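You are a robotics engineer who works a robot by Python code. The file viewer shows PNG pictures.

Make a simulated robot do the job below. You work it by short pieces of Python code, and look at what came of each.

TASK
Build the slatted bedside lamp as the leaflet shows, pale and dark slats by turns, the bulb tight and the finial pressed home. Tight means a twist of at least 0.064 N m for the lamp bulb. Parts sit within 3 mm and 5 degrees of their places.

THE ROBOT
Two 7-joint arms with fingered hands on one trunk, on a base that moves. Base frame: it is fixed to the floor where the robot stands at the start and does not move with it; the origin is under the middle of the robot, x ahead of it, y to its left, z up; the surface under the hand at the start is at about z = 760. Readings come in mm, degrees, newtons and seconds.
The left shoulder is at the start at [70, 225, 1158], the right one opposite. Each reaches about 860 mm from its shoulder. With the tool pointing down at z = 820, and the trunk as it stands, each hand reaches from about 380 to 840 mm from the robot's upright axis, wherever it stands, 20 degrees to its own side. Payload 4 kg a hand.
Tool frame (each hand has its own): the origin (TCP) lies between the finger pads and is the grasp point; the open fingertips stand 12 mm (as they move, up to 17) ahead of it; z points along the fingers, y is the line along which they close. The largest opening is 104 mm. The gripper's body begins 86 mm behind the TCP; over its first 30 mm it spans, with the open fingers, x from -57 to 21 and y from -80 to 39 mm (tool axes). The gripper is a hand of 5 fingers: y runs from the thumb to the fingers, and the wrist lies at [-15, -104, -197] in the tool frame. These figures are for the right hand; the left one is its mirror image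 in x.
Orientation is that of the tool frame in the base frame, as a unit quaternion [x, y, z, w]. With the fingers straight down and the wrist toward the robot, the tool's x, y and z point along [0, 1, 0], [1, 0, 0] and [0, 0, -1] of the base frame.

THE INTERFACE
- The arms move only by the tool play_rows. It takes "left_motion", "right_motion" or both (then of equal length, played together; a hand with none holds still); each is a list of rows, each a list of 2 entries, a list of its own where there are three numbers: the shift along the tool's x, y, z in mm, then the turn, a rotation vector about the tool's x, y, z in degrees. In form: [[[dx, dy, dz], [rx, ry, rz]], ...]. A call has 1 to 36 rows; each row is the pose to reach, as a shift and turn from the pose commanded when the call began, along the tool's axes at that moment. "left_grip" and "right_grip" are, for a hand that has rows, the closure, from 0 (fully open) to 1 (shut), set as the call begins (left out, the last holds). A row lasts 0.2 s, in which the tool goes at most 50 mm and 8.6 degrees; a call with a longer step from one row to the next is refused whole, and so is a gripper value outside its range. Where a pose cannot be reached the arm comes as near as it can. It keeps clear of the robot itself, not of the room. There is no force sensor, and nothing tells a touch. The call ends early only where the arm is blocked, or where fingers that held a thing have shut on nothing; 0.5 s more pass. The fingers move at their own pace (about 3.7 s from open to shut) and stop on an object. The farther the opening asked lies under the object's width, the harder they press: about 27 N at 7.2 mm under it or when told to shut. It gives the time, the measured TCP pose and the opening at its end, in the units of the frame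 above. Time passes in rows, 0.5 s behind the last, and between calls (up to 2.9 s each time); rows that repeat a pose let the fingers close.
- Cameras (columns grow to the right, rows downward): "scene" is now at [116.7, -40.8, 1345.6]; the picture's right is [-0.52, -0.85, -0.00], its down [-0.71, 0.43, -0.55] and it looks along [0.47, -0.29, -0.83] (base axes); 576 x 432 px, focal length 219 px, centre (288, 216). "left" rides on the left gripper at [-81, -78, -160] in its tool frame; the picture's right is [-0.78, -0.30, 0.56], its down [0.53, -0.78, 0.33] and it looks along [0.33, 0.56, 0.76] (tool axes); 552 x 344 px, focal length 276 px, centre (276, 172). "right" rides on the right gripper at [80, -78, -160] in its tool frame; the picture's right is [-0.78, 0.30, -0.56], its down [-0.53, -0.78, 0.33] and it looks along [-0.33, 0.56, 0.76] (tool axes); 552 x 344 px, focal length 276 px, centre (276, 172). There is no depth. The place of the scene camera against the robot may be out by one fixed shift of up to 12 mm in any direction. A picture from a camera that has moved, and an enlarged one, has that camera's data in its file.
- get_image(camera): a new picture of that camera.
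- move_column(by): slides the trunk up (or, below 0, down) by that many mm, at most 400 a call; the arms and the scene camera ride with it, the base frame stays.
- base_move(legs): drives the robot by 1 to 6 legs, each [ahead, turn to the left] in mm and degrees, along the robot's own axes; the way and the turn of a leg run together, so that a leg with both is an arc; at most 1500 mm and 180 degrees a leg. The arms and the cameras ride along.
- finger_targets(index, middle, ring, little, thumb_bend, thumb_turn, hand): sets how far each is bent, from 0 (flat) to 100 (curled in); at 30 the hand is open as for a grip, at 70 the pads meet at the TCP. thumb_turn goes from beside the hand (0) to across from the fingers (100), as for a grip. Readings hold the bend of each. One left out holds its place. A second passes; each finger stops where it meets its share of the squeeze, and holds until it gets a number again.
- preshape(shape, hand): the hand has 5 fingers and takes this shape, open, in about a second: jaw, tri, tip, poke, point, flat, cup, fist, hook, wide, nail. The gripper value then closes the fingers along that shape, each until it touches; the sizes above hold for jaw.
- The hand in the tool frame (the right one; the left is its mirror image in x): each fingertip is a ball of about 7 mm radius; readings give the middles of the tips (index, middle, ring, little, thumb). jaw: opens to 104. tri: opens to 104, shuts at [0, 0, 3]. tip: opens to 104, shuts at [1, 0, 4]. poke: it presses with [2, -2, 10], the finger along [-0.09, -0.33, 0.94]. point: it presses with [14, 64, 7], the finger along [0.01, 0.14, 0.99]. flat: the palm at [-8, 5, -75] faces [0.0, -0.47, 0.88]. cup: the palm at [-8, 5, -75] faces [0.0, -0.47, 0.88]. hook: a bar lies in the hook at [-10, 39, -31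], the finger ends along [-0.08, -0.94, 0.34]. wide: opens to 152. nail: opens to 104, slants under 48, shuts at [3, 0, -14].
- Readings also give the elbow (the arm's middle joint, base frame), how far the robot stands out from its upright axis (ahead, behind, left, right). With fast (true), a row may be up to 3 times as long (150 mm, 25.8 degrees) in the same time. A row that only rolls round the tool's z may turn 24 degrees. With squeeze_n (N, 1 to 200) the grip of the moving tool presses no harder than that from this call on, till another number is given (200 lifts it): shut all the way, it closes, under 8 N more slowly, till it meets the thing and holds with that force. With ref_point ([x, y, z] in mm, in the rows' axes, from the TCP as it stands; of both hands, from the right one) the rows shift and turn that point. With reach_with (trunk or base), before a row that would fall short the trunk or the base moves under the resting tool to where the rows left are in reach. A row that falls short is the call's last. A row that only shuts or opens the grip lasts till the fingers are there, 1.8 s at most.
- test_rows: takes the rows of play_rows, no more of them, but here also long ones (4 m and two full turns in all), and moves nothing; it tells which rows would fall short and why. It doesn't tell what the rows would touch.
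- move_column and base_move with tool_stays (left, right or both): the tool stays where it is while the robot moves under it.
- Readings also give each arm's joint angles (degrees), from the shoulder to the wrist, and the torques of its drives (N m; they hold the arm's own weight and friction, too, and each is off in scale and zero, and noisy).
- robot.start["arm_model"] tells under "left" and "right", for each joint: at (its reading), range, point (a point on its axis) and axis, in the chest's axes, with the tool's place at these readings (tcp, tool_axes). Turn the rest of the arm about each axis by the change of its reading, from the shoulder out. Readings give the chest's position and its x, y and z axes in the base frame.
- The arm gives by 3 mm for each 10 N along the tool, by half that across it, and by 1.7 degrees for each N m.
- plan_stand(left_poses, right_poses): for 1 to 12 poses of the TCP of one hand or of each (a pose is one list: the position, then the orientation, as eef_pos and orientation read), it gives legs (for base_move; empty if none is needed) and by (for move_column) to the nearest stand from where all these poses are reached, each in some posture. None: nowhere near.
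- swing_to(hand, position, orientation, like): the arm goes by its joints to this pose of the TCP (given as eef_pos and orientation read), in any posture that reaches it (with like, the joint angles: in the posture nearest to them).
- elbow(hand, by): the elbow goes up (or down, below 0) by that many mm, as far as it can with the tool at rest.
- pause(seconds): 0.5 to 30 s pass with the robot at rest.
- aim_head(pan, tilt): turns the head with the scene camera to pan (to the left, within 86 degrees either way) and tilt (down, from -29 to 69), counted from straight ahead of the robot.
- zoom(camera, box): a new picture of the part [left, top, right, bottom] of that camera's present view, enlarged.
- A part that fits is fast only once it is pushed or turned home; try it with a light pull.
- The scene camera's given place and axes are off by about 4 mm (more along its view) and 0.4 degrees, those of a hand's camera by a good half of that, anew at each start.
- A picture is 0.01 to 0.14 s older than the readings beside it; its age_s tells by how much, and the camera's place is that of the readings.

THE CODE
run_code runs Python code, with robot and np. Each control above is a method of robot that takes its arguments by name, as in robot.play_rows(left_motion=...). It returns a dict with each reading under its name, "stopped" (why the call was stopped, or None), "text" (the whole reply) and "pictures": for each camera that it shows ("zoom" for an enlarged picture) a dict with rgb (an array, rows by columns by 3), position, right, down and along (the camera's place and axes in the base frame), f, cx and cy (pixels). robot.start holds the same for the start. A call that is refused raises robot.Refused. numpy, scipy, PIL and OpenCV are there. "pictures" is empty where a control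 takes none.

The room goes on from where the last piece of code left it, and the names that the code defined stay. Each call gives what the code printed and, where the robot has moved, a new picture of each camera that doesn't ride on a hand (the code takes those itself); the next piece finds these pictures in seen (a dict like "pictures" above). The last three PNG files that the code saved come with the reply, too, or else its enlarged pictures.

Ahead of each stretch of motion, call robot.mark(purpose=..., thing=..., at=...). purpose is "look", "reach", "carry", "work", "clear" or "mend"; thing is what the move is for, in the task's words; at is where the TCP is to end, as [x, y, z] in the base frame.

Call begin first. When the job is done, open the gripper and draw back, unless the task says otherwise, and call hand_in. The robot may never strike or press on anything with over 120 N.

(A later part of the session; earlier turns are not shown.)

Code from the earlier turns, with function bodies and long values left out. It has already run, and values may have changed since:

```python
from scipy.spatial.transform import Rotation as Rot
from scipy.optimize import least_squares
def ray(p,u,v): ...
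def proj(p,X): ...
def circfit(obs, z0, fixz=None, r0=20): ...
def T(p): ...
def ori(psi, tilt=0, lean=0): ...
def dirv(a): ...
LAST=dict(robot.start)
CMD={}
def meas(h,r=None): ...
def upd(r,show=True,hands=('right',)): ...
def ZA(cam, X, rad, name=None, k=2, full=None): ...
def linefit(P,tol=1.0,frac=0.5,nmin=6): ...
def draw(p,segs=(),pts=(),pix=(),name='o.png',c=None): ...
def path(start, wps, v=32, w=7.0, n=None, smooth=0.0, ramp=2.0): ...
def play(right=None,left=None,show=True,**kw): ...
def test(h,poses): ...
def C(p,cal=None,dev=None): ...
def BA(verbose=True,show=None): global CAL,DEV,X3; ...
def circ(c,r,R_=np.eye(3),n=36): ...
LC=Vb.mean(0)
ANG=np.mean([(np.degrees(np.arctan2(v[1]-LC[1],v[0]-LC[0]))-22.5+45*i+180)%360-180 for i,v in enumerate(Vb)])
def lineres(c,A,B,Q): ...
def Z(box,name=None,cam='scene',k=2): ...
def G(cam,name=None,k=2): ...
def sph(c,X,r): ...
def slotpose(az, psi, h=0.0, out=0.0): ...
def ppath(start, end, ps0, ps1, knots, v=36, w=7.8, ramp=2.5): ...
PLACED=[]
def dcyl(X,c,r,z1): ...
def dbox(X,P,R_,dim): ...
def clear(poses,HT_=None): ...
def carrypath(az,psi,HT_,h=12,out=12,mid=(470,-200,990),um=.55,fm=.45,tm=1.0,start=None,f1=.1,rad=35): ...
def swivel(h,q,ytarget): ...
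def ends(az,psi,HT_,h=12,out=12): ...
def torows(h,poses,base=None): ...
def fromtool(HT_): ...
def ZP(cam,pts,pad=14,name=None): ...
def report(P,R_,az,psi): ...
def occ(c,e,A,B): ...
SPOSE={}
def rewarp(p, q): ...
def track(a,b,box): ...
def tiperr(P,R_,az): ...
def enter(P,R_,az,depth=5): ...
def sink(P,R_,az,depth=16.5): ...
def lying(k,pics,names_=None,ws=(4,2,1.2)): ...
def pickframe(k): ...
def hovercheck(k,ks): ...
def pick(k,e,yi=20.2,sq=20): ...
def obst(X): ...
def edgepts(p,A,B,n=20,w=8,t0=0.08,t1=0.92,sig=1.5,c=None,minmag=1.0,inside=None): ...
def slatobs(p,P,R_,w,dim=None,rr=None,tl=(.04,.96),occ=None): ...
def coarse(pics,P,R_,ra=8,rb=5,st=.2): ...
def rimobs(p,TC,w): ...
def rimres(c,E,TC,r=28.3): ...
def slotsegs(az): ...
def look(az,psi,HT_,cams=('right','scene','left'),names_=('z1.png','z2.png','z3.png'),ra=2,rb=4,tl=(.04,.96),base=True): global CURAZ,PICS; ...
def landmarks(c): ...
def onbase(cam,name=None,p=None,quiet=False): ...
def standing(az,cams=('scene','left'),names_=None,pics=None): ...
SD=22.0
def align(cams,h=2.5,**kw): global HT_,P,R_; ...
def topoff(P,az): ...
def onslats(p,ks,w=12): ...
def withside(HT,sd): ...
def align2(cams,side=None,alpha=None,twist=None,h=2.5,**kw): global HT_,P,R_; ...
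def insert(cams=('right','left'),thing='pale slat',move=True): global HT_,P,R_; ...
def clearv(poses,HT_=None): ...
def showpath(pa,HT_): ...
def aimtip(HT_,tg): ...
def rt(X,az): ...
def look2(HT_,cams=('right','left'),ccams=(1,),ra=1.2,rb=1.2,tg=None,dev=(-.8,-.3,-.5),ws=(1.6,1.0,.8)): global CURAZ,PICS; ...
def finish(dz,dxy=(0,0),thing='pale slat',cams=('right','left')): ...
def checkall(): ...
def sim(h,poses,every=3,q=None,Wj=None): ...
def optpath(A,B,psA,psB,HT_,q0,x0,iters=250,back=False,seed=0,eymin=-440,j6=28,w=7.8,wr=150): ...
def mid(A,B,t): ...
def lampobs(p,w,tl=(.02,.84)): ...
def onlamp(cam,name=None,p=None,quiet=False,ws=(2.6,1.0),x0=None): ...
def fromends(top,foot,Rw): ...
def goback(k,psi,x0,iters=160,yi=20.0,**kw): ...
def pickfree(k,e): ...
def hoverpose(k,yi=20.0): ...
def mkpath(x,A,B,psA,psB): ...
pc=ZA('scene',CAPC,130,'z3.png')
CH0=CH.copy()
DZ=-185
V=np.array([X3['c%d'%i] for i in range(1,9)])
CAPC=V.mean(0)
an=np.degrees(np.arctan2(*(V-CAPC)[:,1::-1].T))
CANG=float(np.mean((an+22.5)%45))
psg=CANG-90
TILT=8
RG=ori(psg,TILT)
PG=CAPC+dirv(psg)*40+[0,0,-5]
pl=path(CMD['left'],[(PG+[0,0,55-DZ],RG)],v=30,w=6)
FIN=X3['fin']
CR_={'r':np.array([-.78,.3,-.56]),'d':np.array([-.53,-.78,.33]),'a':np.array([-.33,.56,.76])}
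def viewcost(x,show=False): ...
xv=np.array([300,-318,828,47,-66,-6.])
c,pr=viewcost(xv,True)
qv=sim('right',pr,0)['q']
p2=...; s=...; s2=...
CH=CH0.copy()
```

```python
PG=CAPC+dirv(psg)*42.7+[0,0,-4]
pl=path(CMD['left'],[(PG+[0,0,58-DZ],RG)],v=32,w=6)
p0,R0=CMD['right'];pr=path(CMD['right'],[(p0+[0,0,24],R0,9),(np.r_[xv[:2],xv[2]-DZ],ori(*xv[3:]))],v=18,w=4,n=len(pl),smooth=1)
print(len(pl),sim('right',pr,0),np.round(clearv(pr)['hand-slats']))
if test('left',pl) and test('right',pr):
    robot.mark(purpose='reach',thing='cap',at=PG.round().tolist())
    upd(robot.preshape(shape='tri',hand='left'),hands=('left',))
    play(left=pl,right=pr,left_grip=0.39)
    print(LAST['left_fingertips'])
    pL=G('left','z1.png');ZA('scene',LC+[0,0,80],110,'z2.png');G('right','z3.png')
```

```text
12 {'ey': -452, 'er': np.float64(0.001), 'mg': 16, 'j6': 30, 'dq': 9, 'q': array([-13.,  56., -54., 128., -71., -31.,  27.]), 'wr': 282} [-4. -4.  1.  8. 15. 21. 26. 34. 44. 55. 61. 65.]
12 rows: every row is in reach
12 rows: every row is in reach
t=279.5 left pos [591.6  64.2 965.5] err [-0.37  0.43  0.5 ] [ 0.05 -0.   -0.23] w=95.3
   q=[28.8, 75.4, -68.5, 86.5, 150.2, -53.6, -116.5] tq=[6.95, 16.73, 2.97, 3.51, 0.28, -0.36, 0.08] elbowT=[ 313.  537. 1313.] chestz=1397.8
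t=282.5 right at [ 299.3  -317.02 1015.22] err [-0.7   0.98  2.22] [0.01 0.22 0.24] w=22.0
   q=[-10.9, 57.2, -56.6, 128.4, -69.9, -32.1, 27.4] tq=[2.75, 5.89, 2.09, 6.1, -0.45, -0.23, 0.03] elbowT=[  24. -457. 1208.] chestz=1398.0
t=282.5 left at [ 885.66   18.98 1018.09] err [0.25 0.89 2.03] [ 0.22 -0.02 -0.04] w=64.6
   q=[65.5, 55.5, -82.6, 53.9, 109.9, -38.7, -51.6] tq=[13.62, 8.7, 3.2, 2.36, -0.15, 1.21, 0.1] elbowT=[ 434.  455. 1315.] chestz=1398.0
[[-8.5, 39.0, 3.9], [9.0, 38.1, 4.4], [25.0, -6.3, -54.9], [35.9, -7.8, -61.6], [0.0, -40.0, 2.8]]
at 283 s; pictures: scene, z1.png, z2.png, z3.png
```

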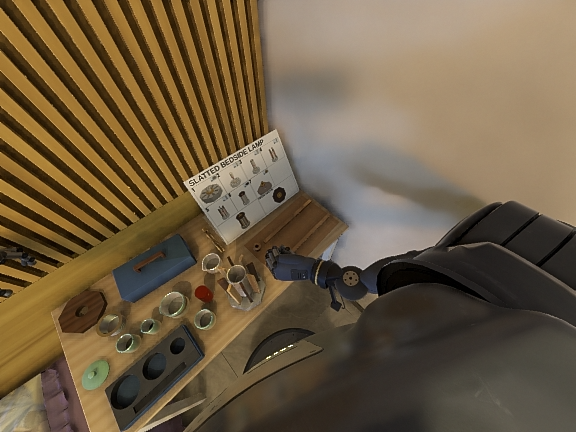

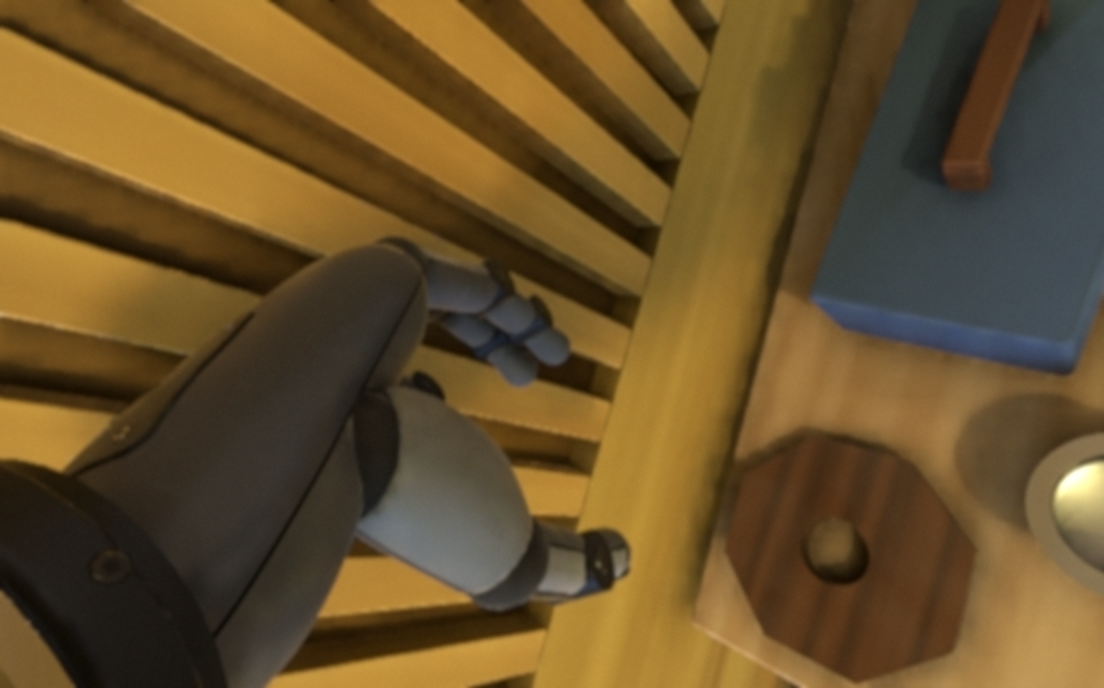

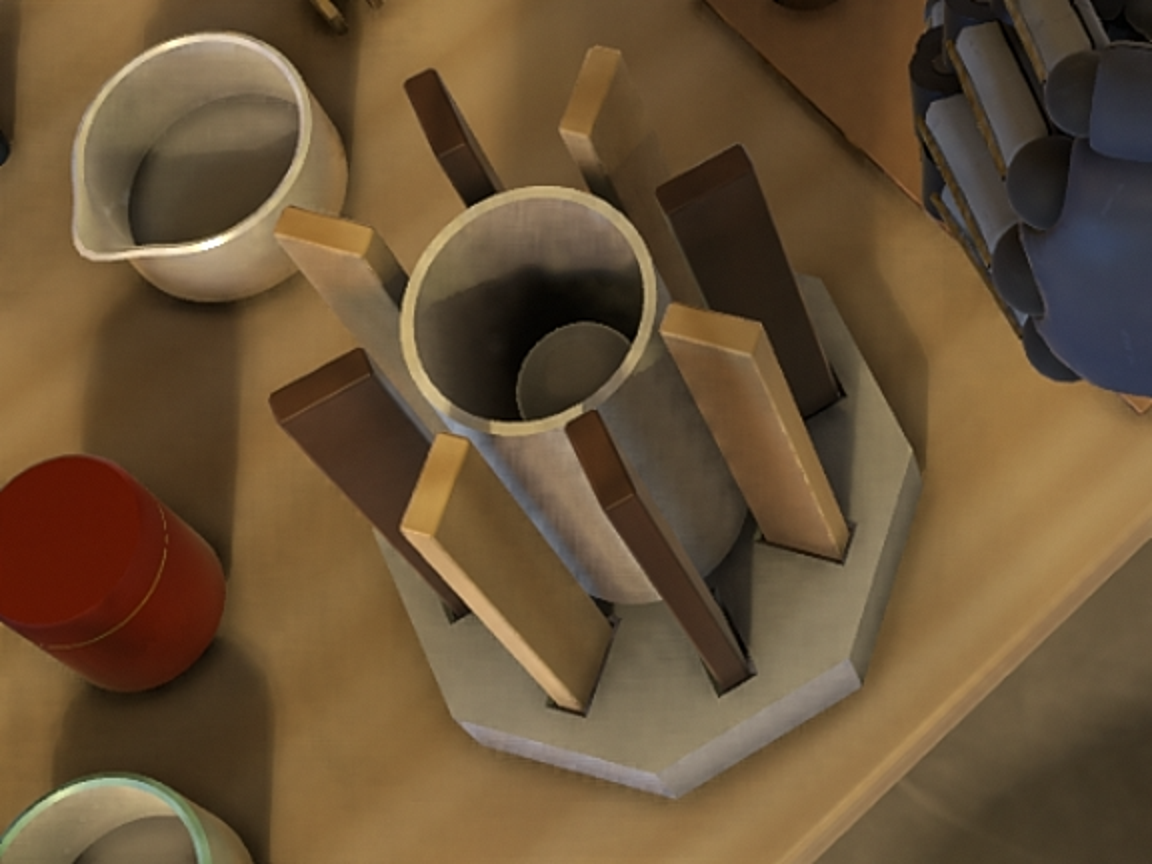

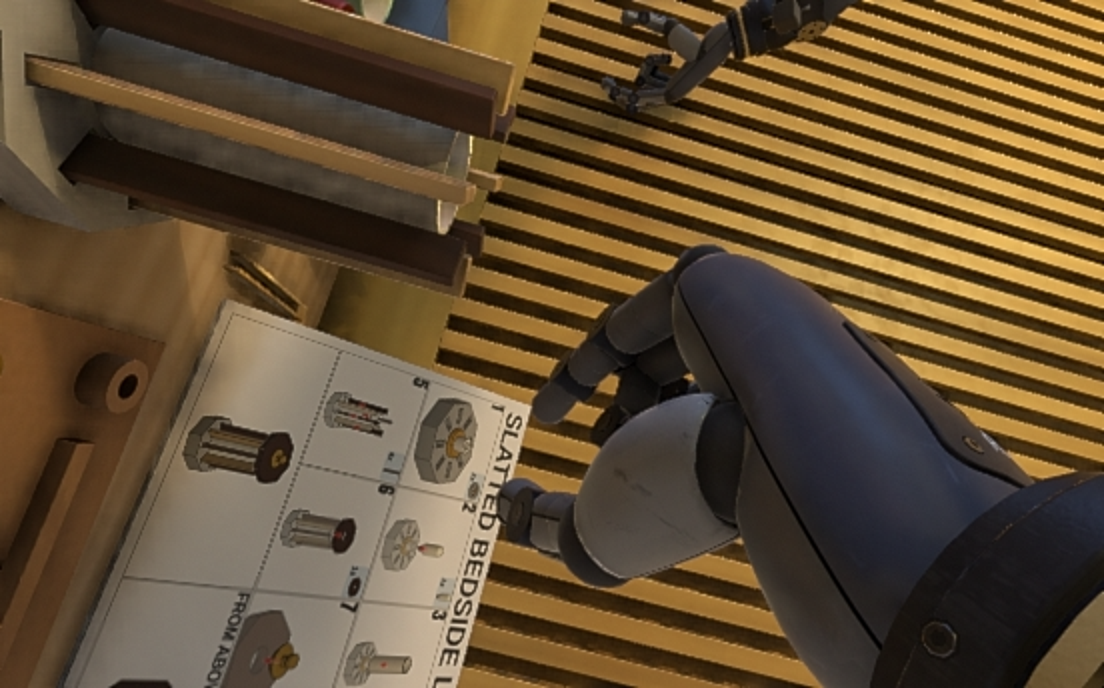

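```python
def xz(obs):
    A=[];b=[]
    for p,u in obs:
        o,d=ray(C(p),*u);o,d=T(o),T(d);n=np.array([d[2],-d[0]]);n/=np.linalg.norm(n);A.append(n);b.append(n@o[[0,2]])
    x=np.linalg.lstsq(np.array(A),np.array(b),rcond=None)[0];return x,np.array(A)@x-b
pR=G('right')
print(xz([(pL,(722,20)),(pL,(537,672)),(pL,(628,352)),(pc,(0,105)),(pc,(178,0)),(pR,(548,0)),(pR,(437,365))]))
onlamp('right')
for a0 in list(PLACED):
    try: SPOSE[round(a0)]=standing(a0,('scene','right'))
    except Exception as ex: print(a0,ex)
s1=ZA('scene',CAPC,95);l1=ZA('left',CAPC,95)
def capsegs(c,R_,th=17.6,ap=65.9,rh=19.5):
    V=[c+R_@(dirv(22.5+45*i)*ap/np.cos(np.pi/8)) for i in range(8)];dz=R_[:,2]*th
    H=[c+R_@(dirv(a)*rh) for a in range(0,361,15)]
    return [(V[i],V[(i+1)%8]) for i in range(8)]+[(V[i],V[i]-dz) for i in range(8)]+[(V[i]-dz,V[(i+1)%8]-dz) for i in range(8)]+list(zip(H[:-1],H[1:]))
Rz=lambda a:Rot.from_euler('z',a,degrees=True).as_matrix()
draw(s1,capsegs(CAPC,Rz(CANG)),name='z1.png');draw(l1,capsegs(CAPC,Rz(CANG)),name='z2.png');
```

```text
(array([878.8 , 900.84]), array([ 0.2 ,  0.08,  0.02, -0.06, -0.25, -3.45,  3.48]))
right dev [ 0.33  0.28  0.26 -0.04 -0.12 -0.05] res [(0, -1.6), (0, 0.8), (1, -1.7), (0, 1.4), (0, 0.8), (1, 0.9), (1, 1.7), (1, 2.1), (0, -0.7), (0, -0.9), (1, -1.5), (1, 2.1), (0, -0.4), (0, -0.9), (1, -0.4)]
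-80 top (radial,tang) [0.11 0.15] depth 21.99 sd [0.21 0.27 0.86] [('s', 0, -0.2), ('s', 0, -0.1), ('s', 1, 0.0), ('r', 0, -0.0)]
100 top (radial,tang) [0.11 0.05] depth 21.12 sd [0.09 0.11 0.11] [('s', 0, -0.0), ('s', 0, -0.1), ('s', 1, -0.0), ('r', 0, -0.1), ('r', 1, 0.0)]
-171 top (radial,tang) [-0.08  0.13] depth 21.27 sd [0.19 0.11 0.24] [('s', 0, -0.1), ('s', 0, -0.1), ('s', 1, 0.1), ('r', 0, 0.1), ('r', 0, 0.3), ('r', 1, -0.0)]
9 top (radial,tang) [-0.18  0.11] depth 21.19 sd [0.26 0.13 0.24] [('s', 0, -0.0), ('s', 0, -0.0), ('s', 1, -0.6), ('r', 0, -0.1), ('r', 1, 0.1)]
54 top (radial,tang) [ 1.89 -0.87] depth 23.49 sd [0.17 0.14 0.12] [('s', 0, -0.7), ('s', 0, -0.2), ('s', 1, -0.0), ('r', 1, -0.0)]
144 top (radial,tang) [-0.18 -0.22] depth 21.8 sd [0.2  0.1  2.25] [('s', 0, 0.1), ('s', 0, 0.1), ('s', 1, 0.0), ('r', 0, -0.1), ('r', 0, -0.2)]
-36 top (radial,tang) [-0.75  0.11] depth 21.22 sd [1.39 0.1  0.11] [('s', 0, 0.3), ('s', 0, 0.1), ('s', 1, 0.0), ('r', 1, 0.0)]
-126 top (radial,tang) [ 0.04 -0.24] depth 22.11 sd [0.13 0.13 0.12] [('s', 0, -0.5), ('s', 0, -0.5), ('s', 1, -0.0), ('r', 0, -0.1), ('r', 0, -0.1), ('r', 1, 0.0)]
at 283 s; pictures: z1.png, z2.png
```

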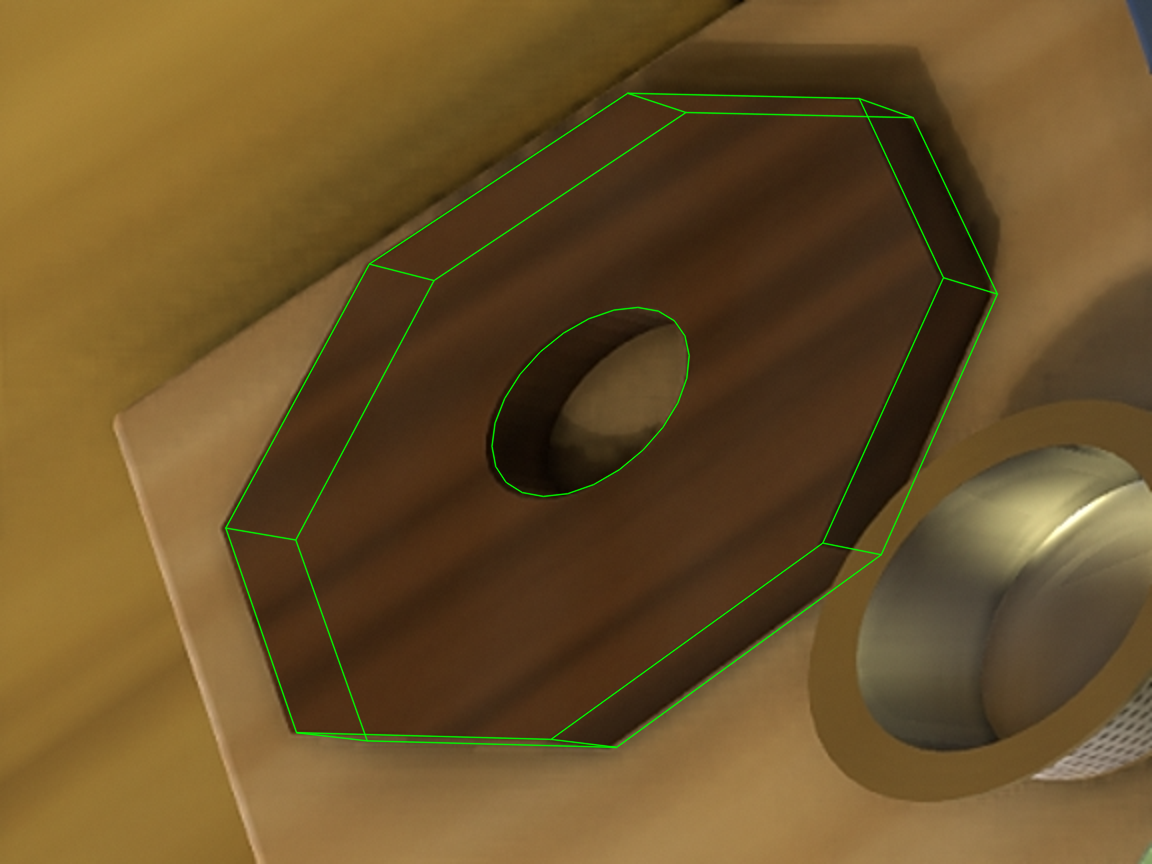

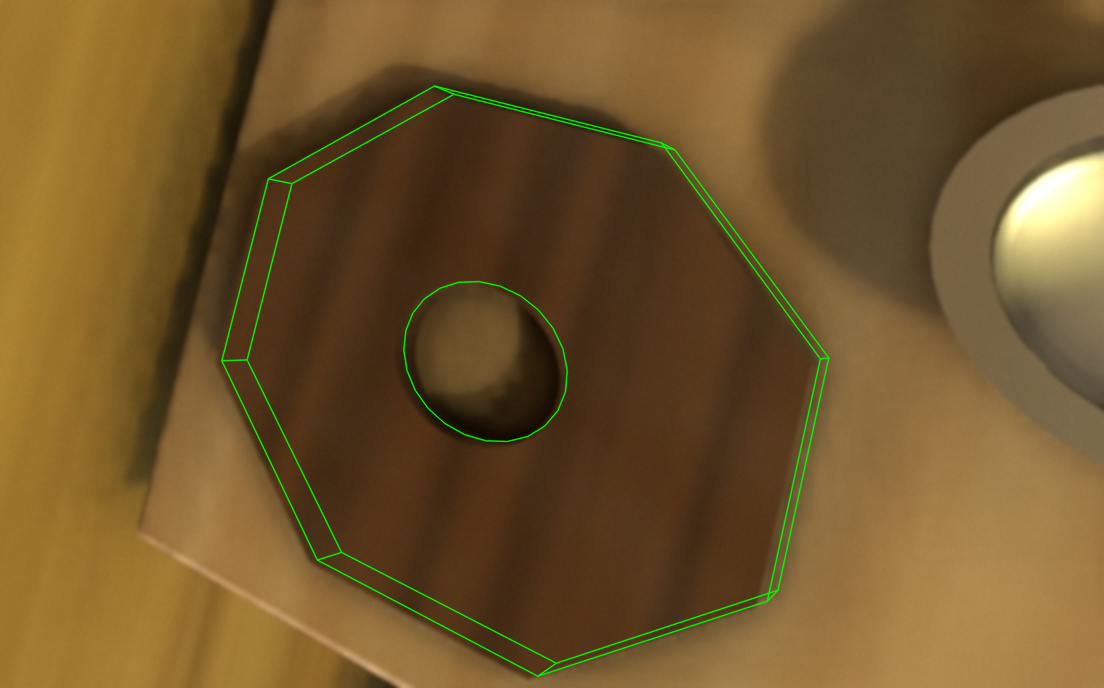

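```python
def column(by):
    global CH
    upd(robot.move_column(by=by),show=False);CH=CH+[0,0,by]
    for h in CMD: CMD[h]=(CMD[h][0]+[0,0,by],CMD[h][1])
    upd({},hands=('left','right'))
SPOSE[54]=slotpose(ANG+90,ANG+90,-SD)
robot.mark(purpose='reach',thing='cap',at=PG.round().tolist())
column(DZ)
pL=G('left');draw(pL,capsegs(CAPC,Rz(CANG)),name='z1.png');s1=ZA('scene',CAPC+[0,0,30],110);draw(s1,capsegs(CAPC,Rz(CANG)),name='z2.png');G('right','z3.png');
```

```text
t=285.3 left pos [885.4  18.3 832.3] err [-0.01  0.2   1.24] [ 0.2  -0.14 -0.06] w=64.6
   q=[65.6, 55.5, -82.8, 53.8, 110.1, -38.7, -51.7] tq=[13.72, 7.2, 3.35, 1.93, 0.02, 1.24, 0.0] elbowT=[ 432.  457. 1132.] chestz=1212.6
t=285.3 right pos [ 298.9 -317.4  829.4] err [-1.1  0.6  1.4] [-0.02  0.26  0.31] w=22.0
   q=[-11.3, 57.1, -56.2, 128.6, -69.9, -31.9, 27.2] tq=[1.84, 5.94, 2.37, 5.95, -0.62, -0.04, 0.12] elbowT=[  22. -458. 1019.] chestz=1212.6
at 285 s; pictures: scene, z1.png, z2.png, z3.png
```

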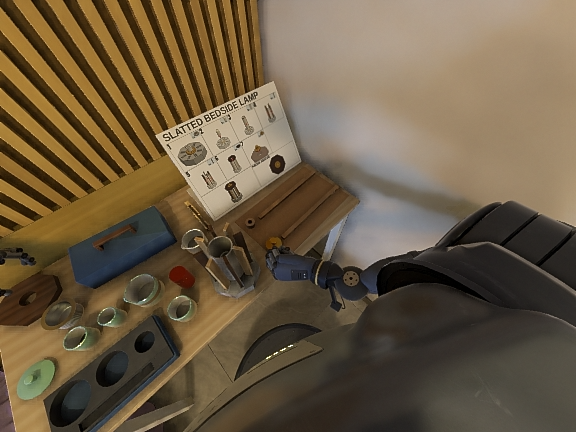

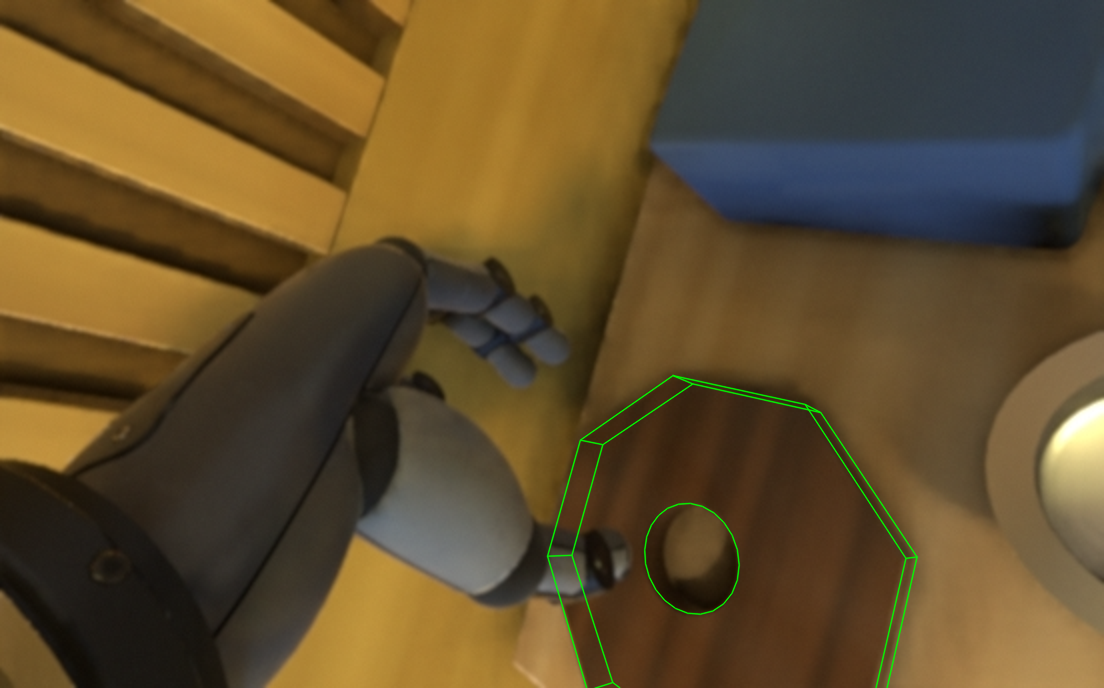

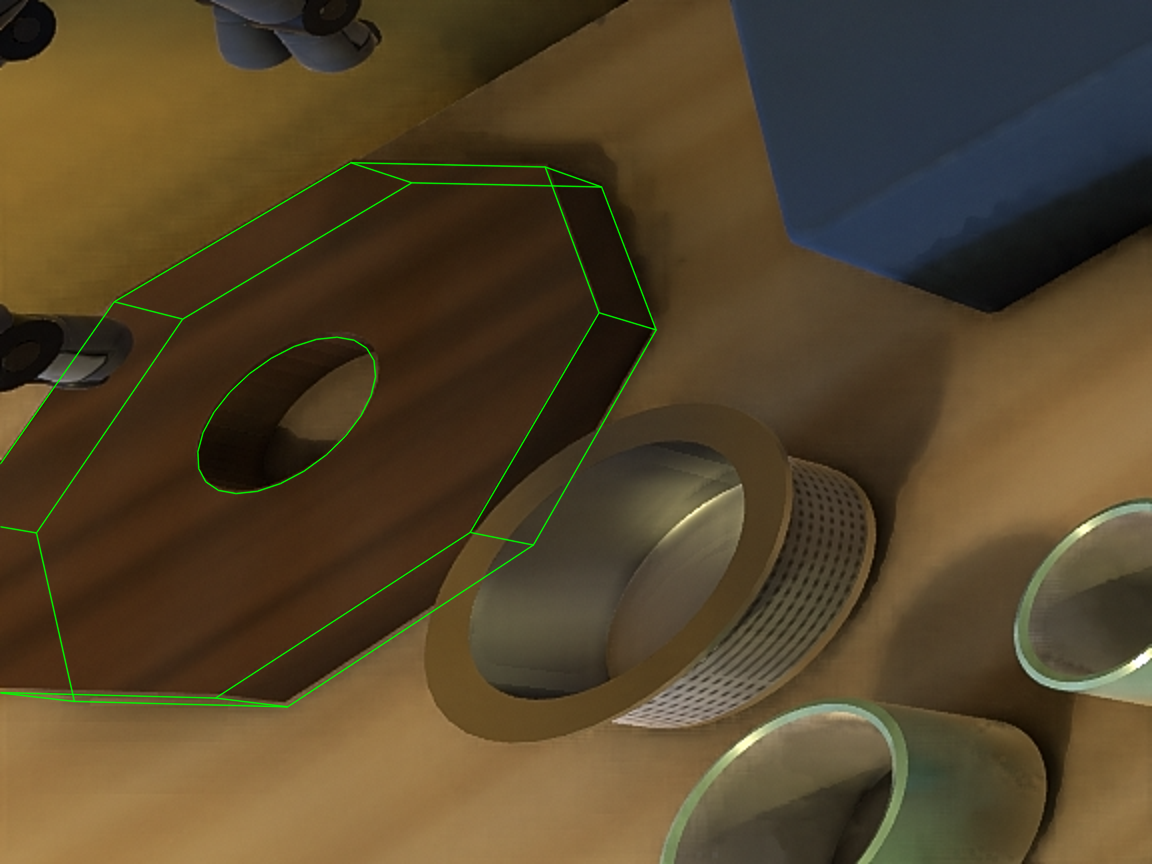

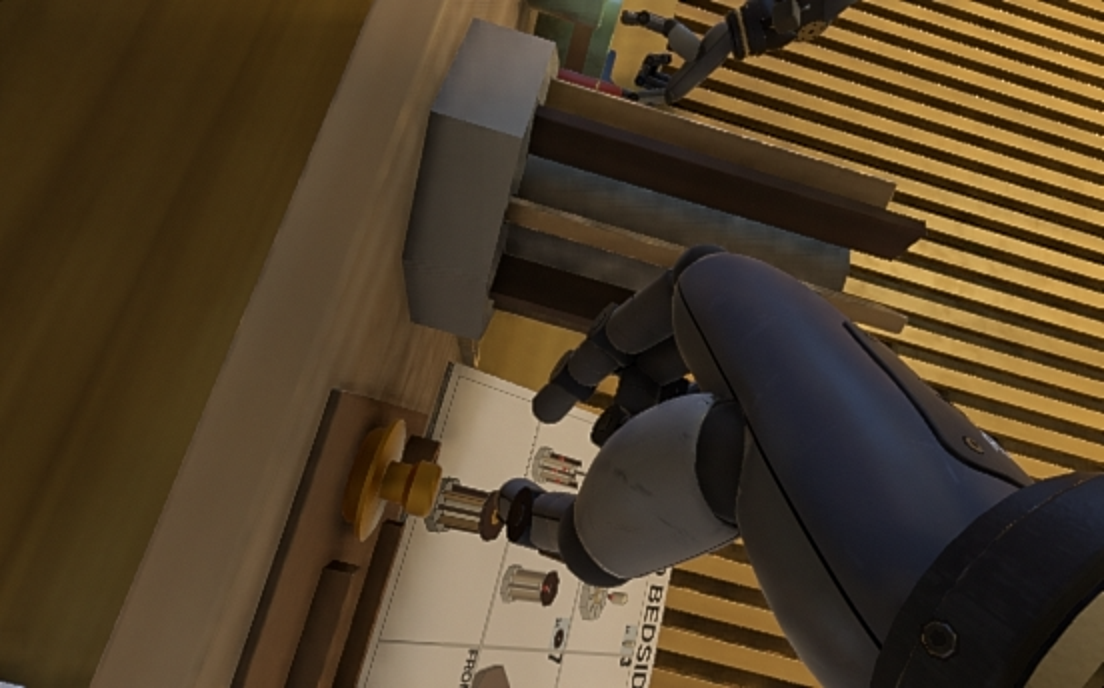

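```python
PG=CAPC+dirv(psg)*42.7+[0,0,-4.3]
pl=path(CMD['left'],[(PG+[0,0,20],RG,16),(PG,RG,6)],ramp=1.5)
TQL=LAST['left_joint torques']
if test('left',pl):
    play(left=pl);print(LAST['left_fingertips'])
    Z((190,110,480,344),'z1.png',cam='left');ZA('scene',CAPC+[0,0,10],80,'z2.png')
```

```text
8 rows: every row is in reach
t=287.2 left at [887.04  19.5  775.99] err [1.63 1.41 3.23] [ 0.1  -0.06  0.06] w=64.6
   q=[58.4, 49.2, -77.7, 43.3, 114.5, -36.9, -61.9] tq=[14.08, 9.11, 2.45, 2.27, -0.02, 0.92, 0.07] elbowT=[ 439.  432. 1093.] chestz=1212.6
[[-8.5, 39.0, 3.9], [9.0, 38.1, 4.4], [25.0, -6.3, -54.9], [35.9, -7.8, -61.6], [0.0, -40.0, 2.8]]
at 287 s; pictures: scene, z1.png, z2.png
```

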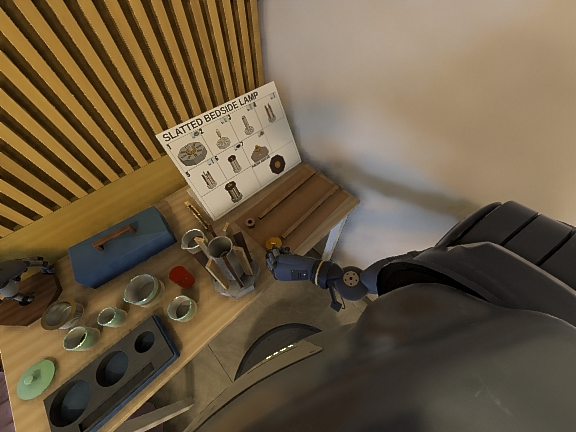

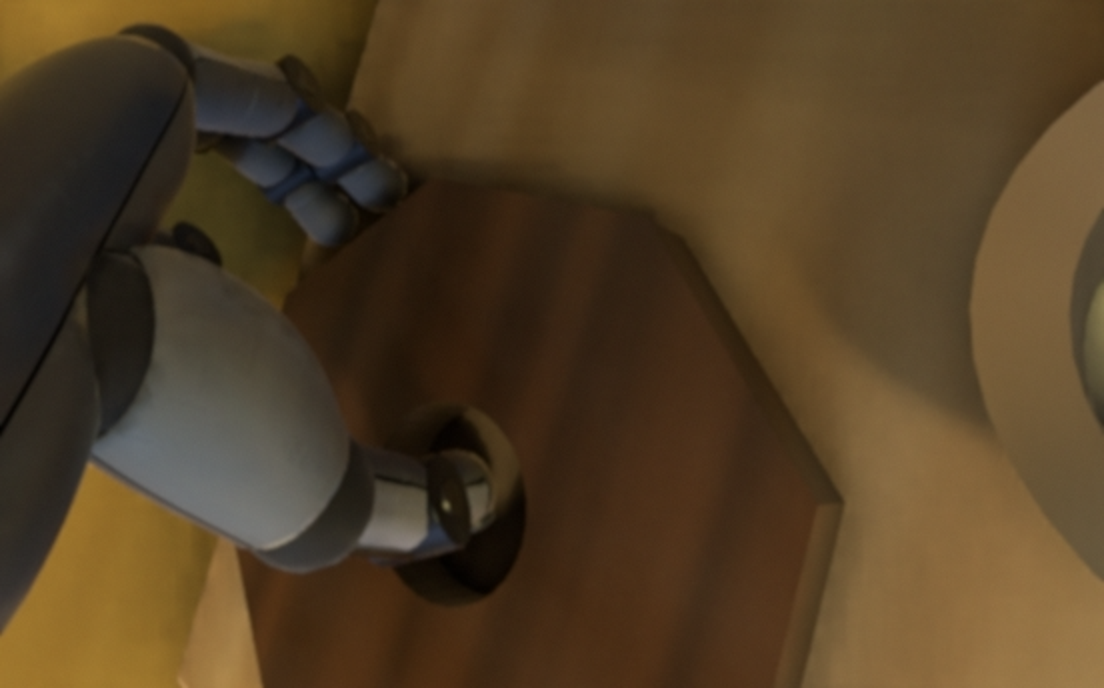

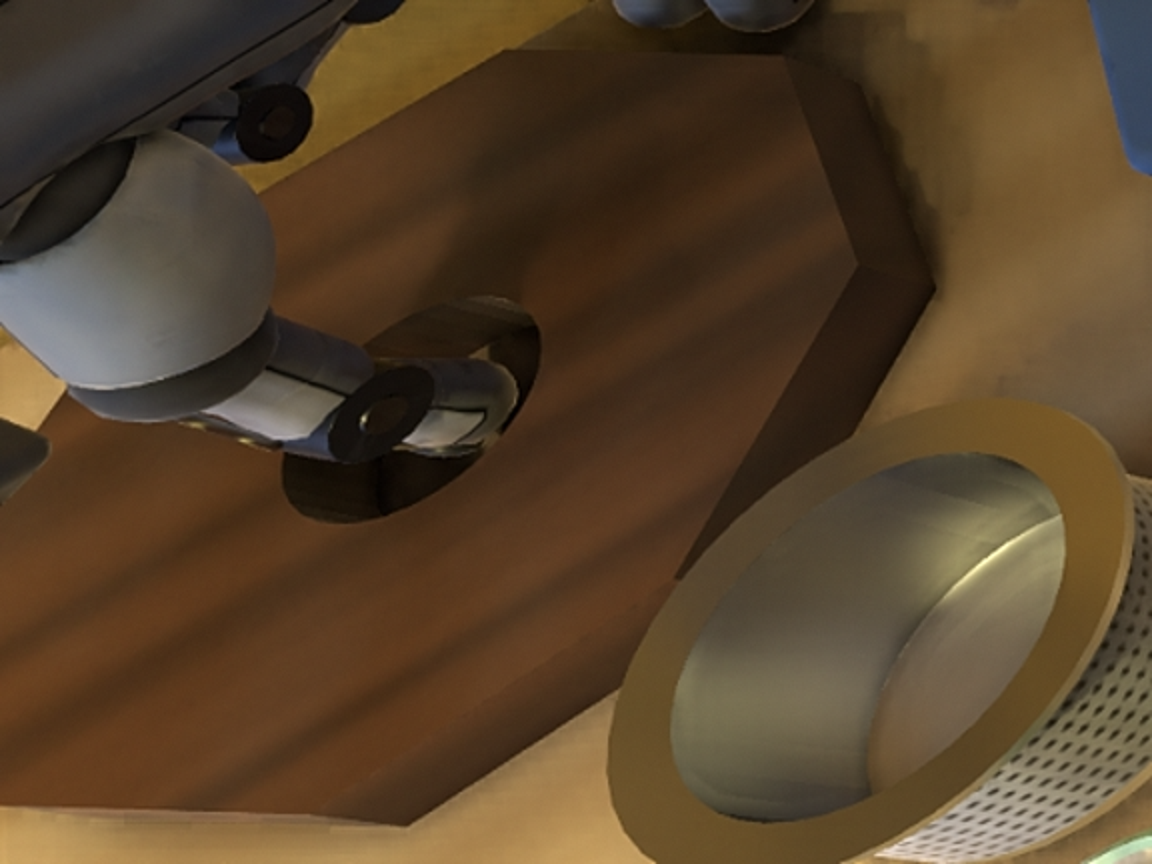

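```python
CTH,CAP_=17.6,65.9
def capedges(cam,c,R_):
    V=[c+R_@(dirv(22.5+45*i)*CAP_/np.cos(np.pi/8)) for i in range(8)];dz=R_[:,2]*CTH;E=[];o=cam['position']
    top=(o-c)@R_[:,2]>0;bot=(o-c+dz)@R_[:,2]<0;fr=[(o-V[i])@(R_@dirv(45+45*i))>0 for i in range(8)]
    for i in range(8):
        if fr[i]!=top: E.append((i,0))
        if fr[i]!=bot: E.append((i,1))
    return E
def capedge(c,R_,i,b):
    f=lambda j:c+R_@(dirv(22.5+45*j)*CAP_/np.cos(np.pi/8)-[0,0,CTH*b]);return f(i),f(i+1)
def fitcap(pics,c0,R0,ws=(4,2,1),sp=(3,3,3),sr_=(2,2,2),names_=None,skip={}):
    pose=lambda x:(c0+x[:3],Rot.from_rotvec(np.radians(x[3:])).as_matrix()@R0);x=np.zeros(6)
    for w in ws:
        O=[]
        for p in pics:
            cm=C(p)
            for i,b in capedges(cm,*pose(x)):
                if (i,b) in skip.get(p['cam'],()): continue
                A,B=capedge(*pose(x),i,b);sc_=((A+B)/2-cm['position'])@cm['along']/cm['f']
                L=linefit(edgepts(p,A,B,w=float(np.clip(w/sc_,4,60)),n=24,c=cm,minmag=.6),nmin=8,frac=.4,tol=1.2)
                if L is not None:
                    d=proj(cm,B)-proj(cm,A)
                    if abs(L[1]@[-d[1],d[0]])/np.linalg.norm(d)<.035*w+.02: O.append((p,cm,i,b,L[2],sc_))
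        def res(d):
            r=[lineres(cm,*capedge(*pose(x+d),i,b),Q)*s for p,cm,i,b,Q,s in O];r=np.array([[e[:len(e)//2].mean(),e[len(e)//2:].mean()] for e in r]).ravel()/.2;f=1.5*w
            return np.concatenate([np.sign(r)*f*np.sqrt(np.log1p((r/f)**2)),(x+d)[:3]/sp,(x+d)[3:]/sr_])
        so=least_squares(res,np.zeros(6),jac='3-point');x=x+so.x
    print('cap change',x,'sd',np.sqrt(np.diag(np.linalg.inv(so.jac.T@so.jac))));print('  ',[(p['cam'][0],i,b,len(Q),round(float((lineres(cm,*capedge(*pose(x),i,b),Q)*s).mean()),1)) for p,cm,i,b,Q,s in O])
    for p,n in zip(pics,names_ or []):
        if n: draw(p,capsegs(*pose(x)),pix=[q for o in O if o[0] is p for q in o[4]],name=n)
    return pose(x)
l1=Z((190,110,480,344),cam='left');s1=ZA('scene',CAPC+[0,0,10],100)
cl,Rl=fitcap([l1],CAPC,Rz(CANG),sr_=(.2,.2,.3),names_=['z1.png'])
cs,Rs_=fitcap([s1],CAPC,Rz(CANG),sp=(1,1,1),sr_=(.1,.1,.3))
pm,Rm=meas('left');tips=pm+np.array(LAST['left_fingertips'])[[0,1,4]]@Rm.T
print((tips-cl)@Rz(psg))
draw(s1,capsegs(cs,Rs_)+sum([circ(t-cl+cs,7,np.stack([C(s1)['right'],C(s1)['down'],C(s1)['along']],1)) for t in tips],[]),name='z2.png');
```

```text
cap change [ 3.17  0.21  1.11 -0.07  0.05 -0.07] sd [0.13 0.14 0.27 0.16 0.19 0.23]
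   [('l', 2, 1, 13, 0.1), ('l', 3, 1, 24, -0.1), ('l', 4, 0, 15, 0.0), ('l', 5, 0, 19, 0.0), ('l', 7, 0, 16, -0.0)]
cap change [ 0.31 -2.6  -0.35  0.06  0.03 -0.08] sd [0.56 0.14 0.52 0.1  0.09 0.25]
   [('s', 1, 1, 20, 0.1), ('s', 2, 1, 16, -0.4), ('s', 4, 1, 18, 0.1), ('s', 5, 0, 11, -0.3), ('s', 6, 0, 22, 0.0)]
[[80.07 -9.74 -9.17]
 [79.16  7.65 -7.21]
 [ 1.07 -1.53 -6.99]]
at 287 s; pictures: z1.png, z2.png
```

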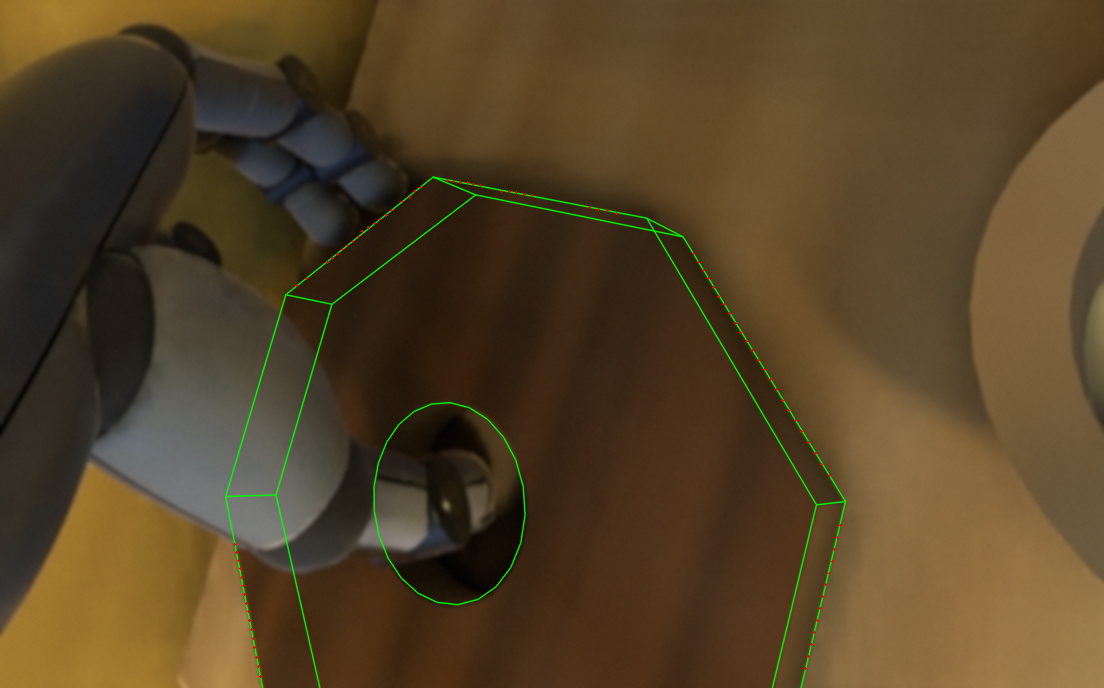

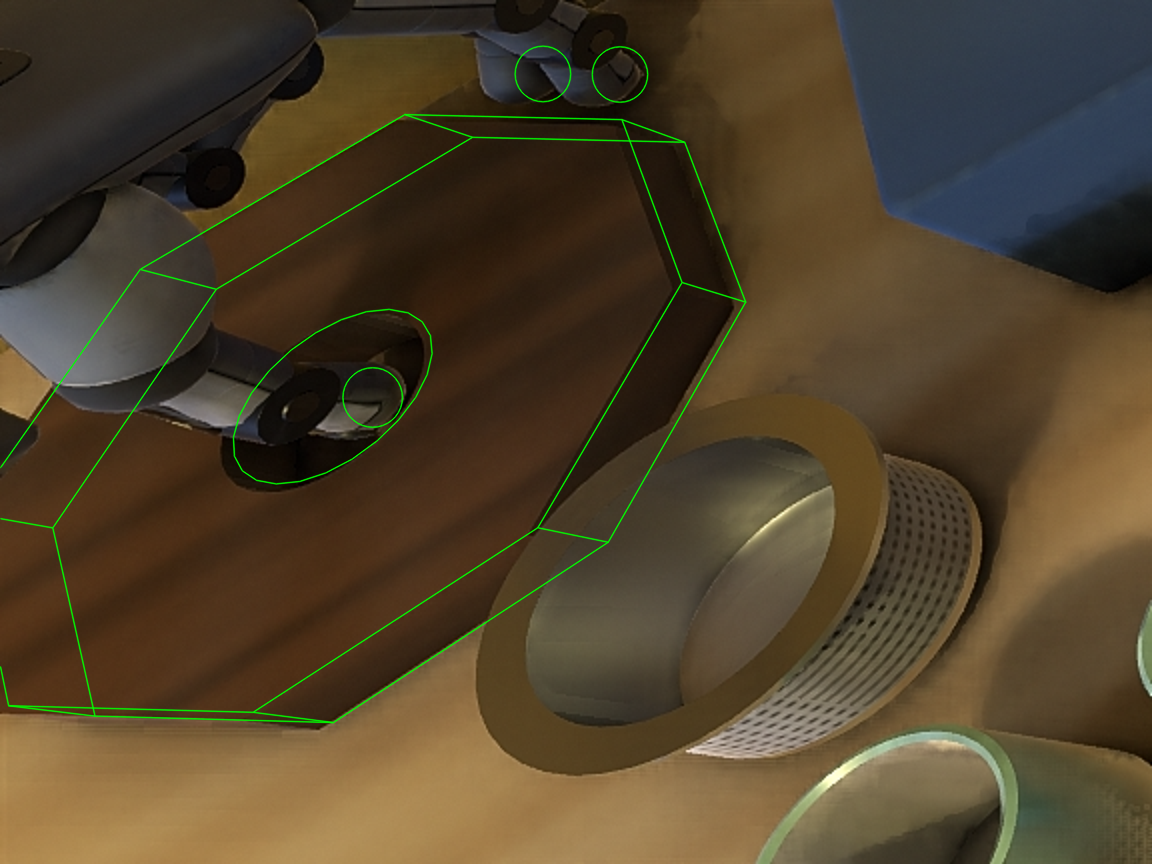

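```python
PG2=PG+dirv(psg)*1.6+dirv(psg+90)*0.6-[0,0,.3]
play(left=[(PG2,RG)]*4,left_grip=1.0,squeeze_n=16);print(LAST['left_fingertips'])
l1=Z((190,110,480,344),cam='left')
cl,Rl=fitcap([l1],CAPC+meas('left')[0]-CMD['left'][0],Rz(CANG),sr_=(.2,.2,2),names_=['z1.png'])
pm,Rm=meas('left');tips=pm+np.array(LAST['left_fingertips'])[[0,1,4]]@Rm.T
print((tips-cl)@Rz(psg));HC=(Rm.T@(cl-pm),Rm.T@Rl);print(HC)
ZA('scene',CAPC+[0,0,10],100,'z2.png');
```

```text
t=288.5 left at [886.31  18.18 774.68] err [-0.27  1.33  2.22] [ 0.06 -0.14 -0.13] w=42.9
   q=[58.4, 48.7, -77.5, 42.7, 114.6, -37.0, -62.1] tq=[13.65, 10.23, 2.36, 2.29, -0.08, 0.97, -0.06] elbowT=[ 442.  430. 1093.] chestz=1212.6
[[-8.7, 26.3, 4.2], [9.1, 27.5, 3.5], [25.0, -6.3, -54.9], [35.9, -7.8, -61.6], [0.2, -32.1, 3.1]]
cap change [ 0.27  1.31 -1.45 -0.06  0.04 -0.41] sd [0.13 0.14 0.28 0.17 0.19 0.34]
   [('l', 2, 1, 11, 0.0), ('l', 3, 1, 24, -0.1), ('l', 4, 0, 18, 0.0), ('l', 5, 0, 19, 0.0), ('l', 7, 0, 18, -0.0)]
[[71.72 -8.16 -8.49]
 [72.91  9.37 -5.31]
 [13.31  0.46 -6.24]]
(array([  0.63, -45.41,  -3.16]), array([[ 0.99,  0.01,  0.14],
       [ 0.01, -1.  ,  0.  ],
       [ 0.14,  0.  , -0.99]]))
at 288 s; pictures: scene, z1.png, z2.png
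```

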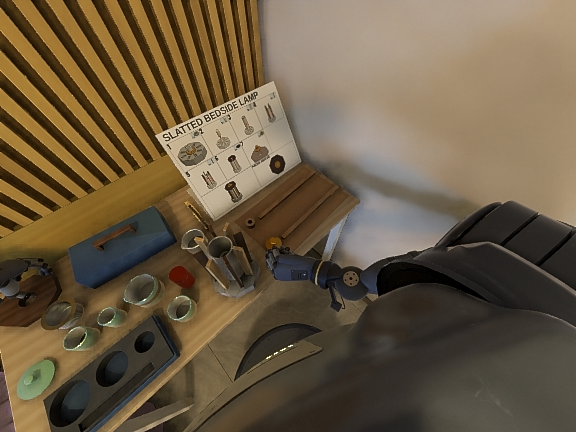

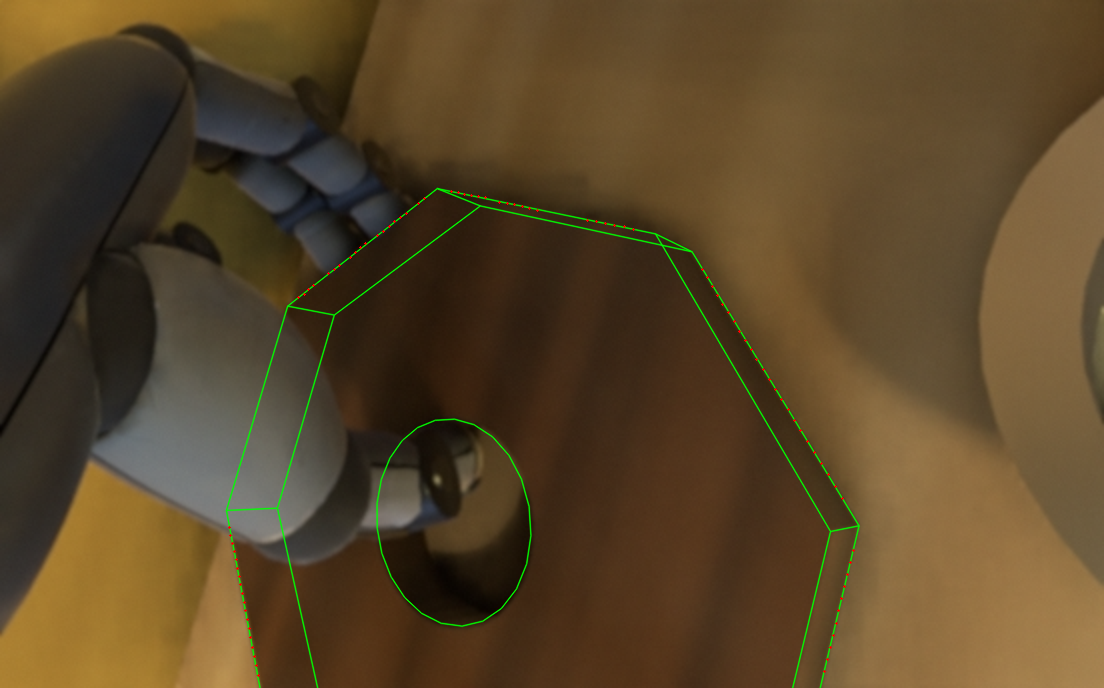

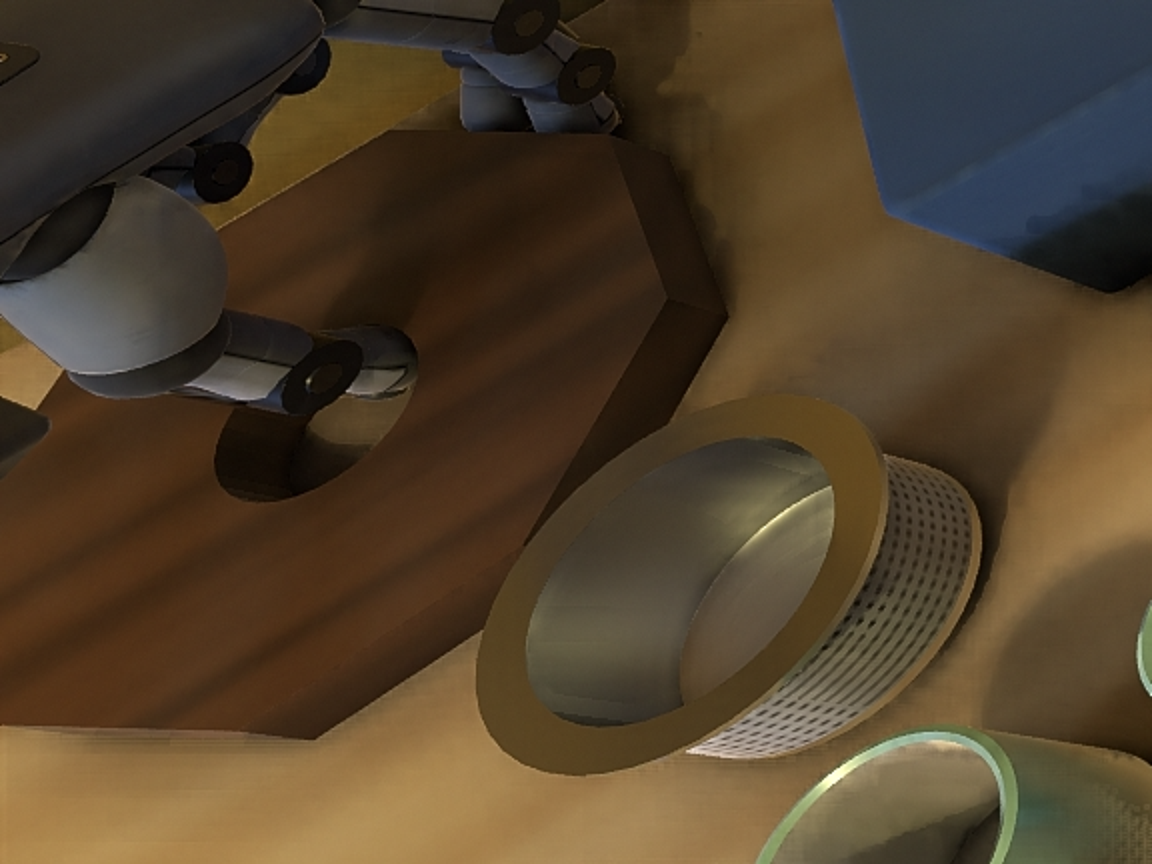

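```python
s1=ZA('scene',CAPC+[0,0,10],100)
x,e=circfit([(s1,[(477,685),(560,773),(680,750),(850,580),(886,480),(790,393),(650,438),(520,552)]),(pL,[(986,460),(1010,385),(1090,334),(1020,555),(1085,620)])],795,r0=40);print(x,e)
V=np.array([a for a,b in capsegs(CAPC-dirv(psg)*1.5,Rz(CANG))[:8]]);gap=np.linalg.norm(V[:,:2]-x[:2],axis=1).min()-x[2];print('gap',gap)
psp=ANG-45;RP=ori(psp,TILT)
def handforcap(c,R_,HC): Rh=R_@HC[1].T;return c-Rh@HC[0],Rh
RC=Rz(psp+90)
if gap>3:
    robot.mark(purpose='carry',thing='cap',at=handforcap(LC+[0,0,178],RC,HC)[0].round().tolist())
    play(left=path(CMD['left'],[(PG2+[1,0,12],RG,7),(PG2+[3,0,60],RG,16)],ramp=1.5));print(LAST['left_fingertips'])
    pm,Rm=meas('left');l1=Z((190,110,480,344),cam='left');s1=ZA('scene',CAPC+[0,0,50],100,'z2.png')
    cl,Rl=fitcap([l1],pm+Rm@HC[0],Rm@HC[1],sp=(1,1,3),sr_=(3,3,2),names_=['z1.png'])
```

```text
[734.62  42.99  37.82 801.72] 1.2448982662604138
gap 26.868698435559033
t=290.2 left at [890.64  17.89 832.92] err [1.07 1.04 0.47] [ 0.17  0.02 -0.04] w=39.0
   q=[65.7, 54.3, -82.2, 51.6, 110.8, -39.5, -53.1] tq=[14.51, 7.44, 3.48, 1.81, 0.01, 1.04, -0.02] elbowT=[ 437.  452. 1132.] chestz=1213.0
[[-9.0, 24.7, 3.3], [8.1, 25.9, 4.2], [25.3, -5.4, -65.1], [36.5, -4.5, -70.2], [-0.6, -30.4, 2.3]]
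cap change [ 0.38  1.93 -1.53 -0.88  0.86  0.13] sd [0.15 0.17 0.66 0.38 0.62 0.35]
   [('l', 2, 1, 11, 0.0), ('l', 3, 1, 24, -0.0), ('l', 4, 0, 24, -0.0), ('l', 5, 0, 24, -0.0), ('l', 7, 0, 18, -0.0)]
at 290 s; pictures: scene, z2.png, z1.png
```

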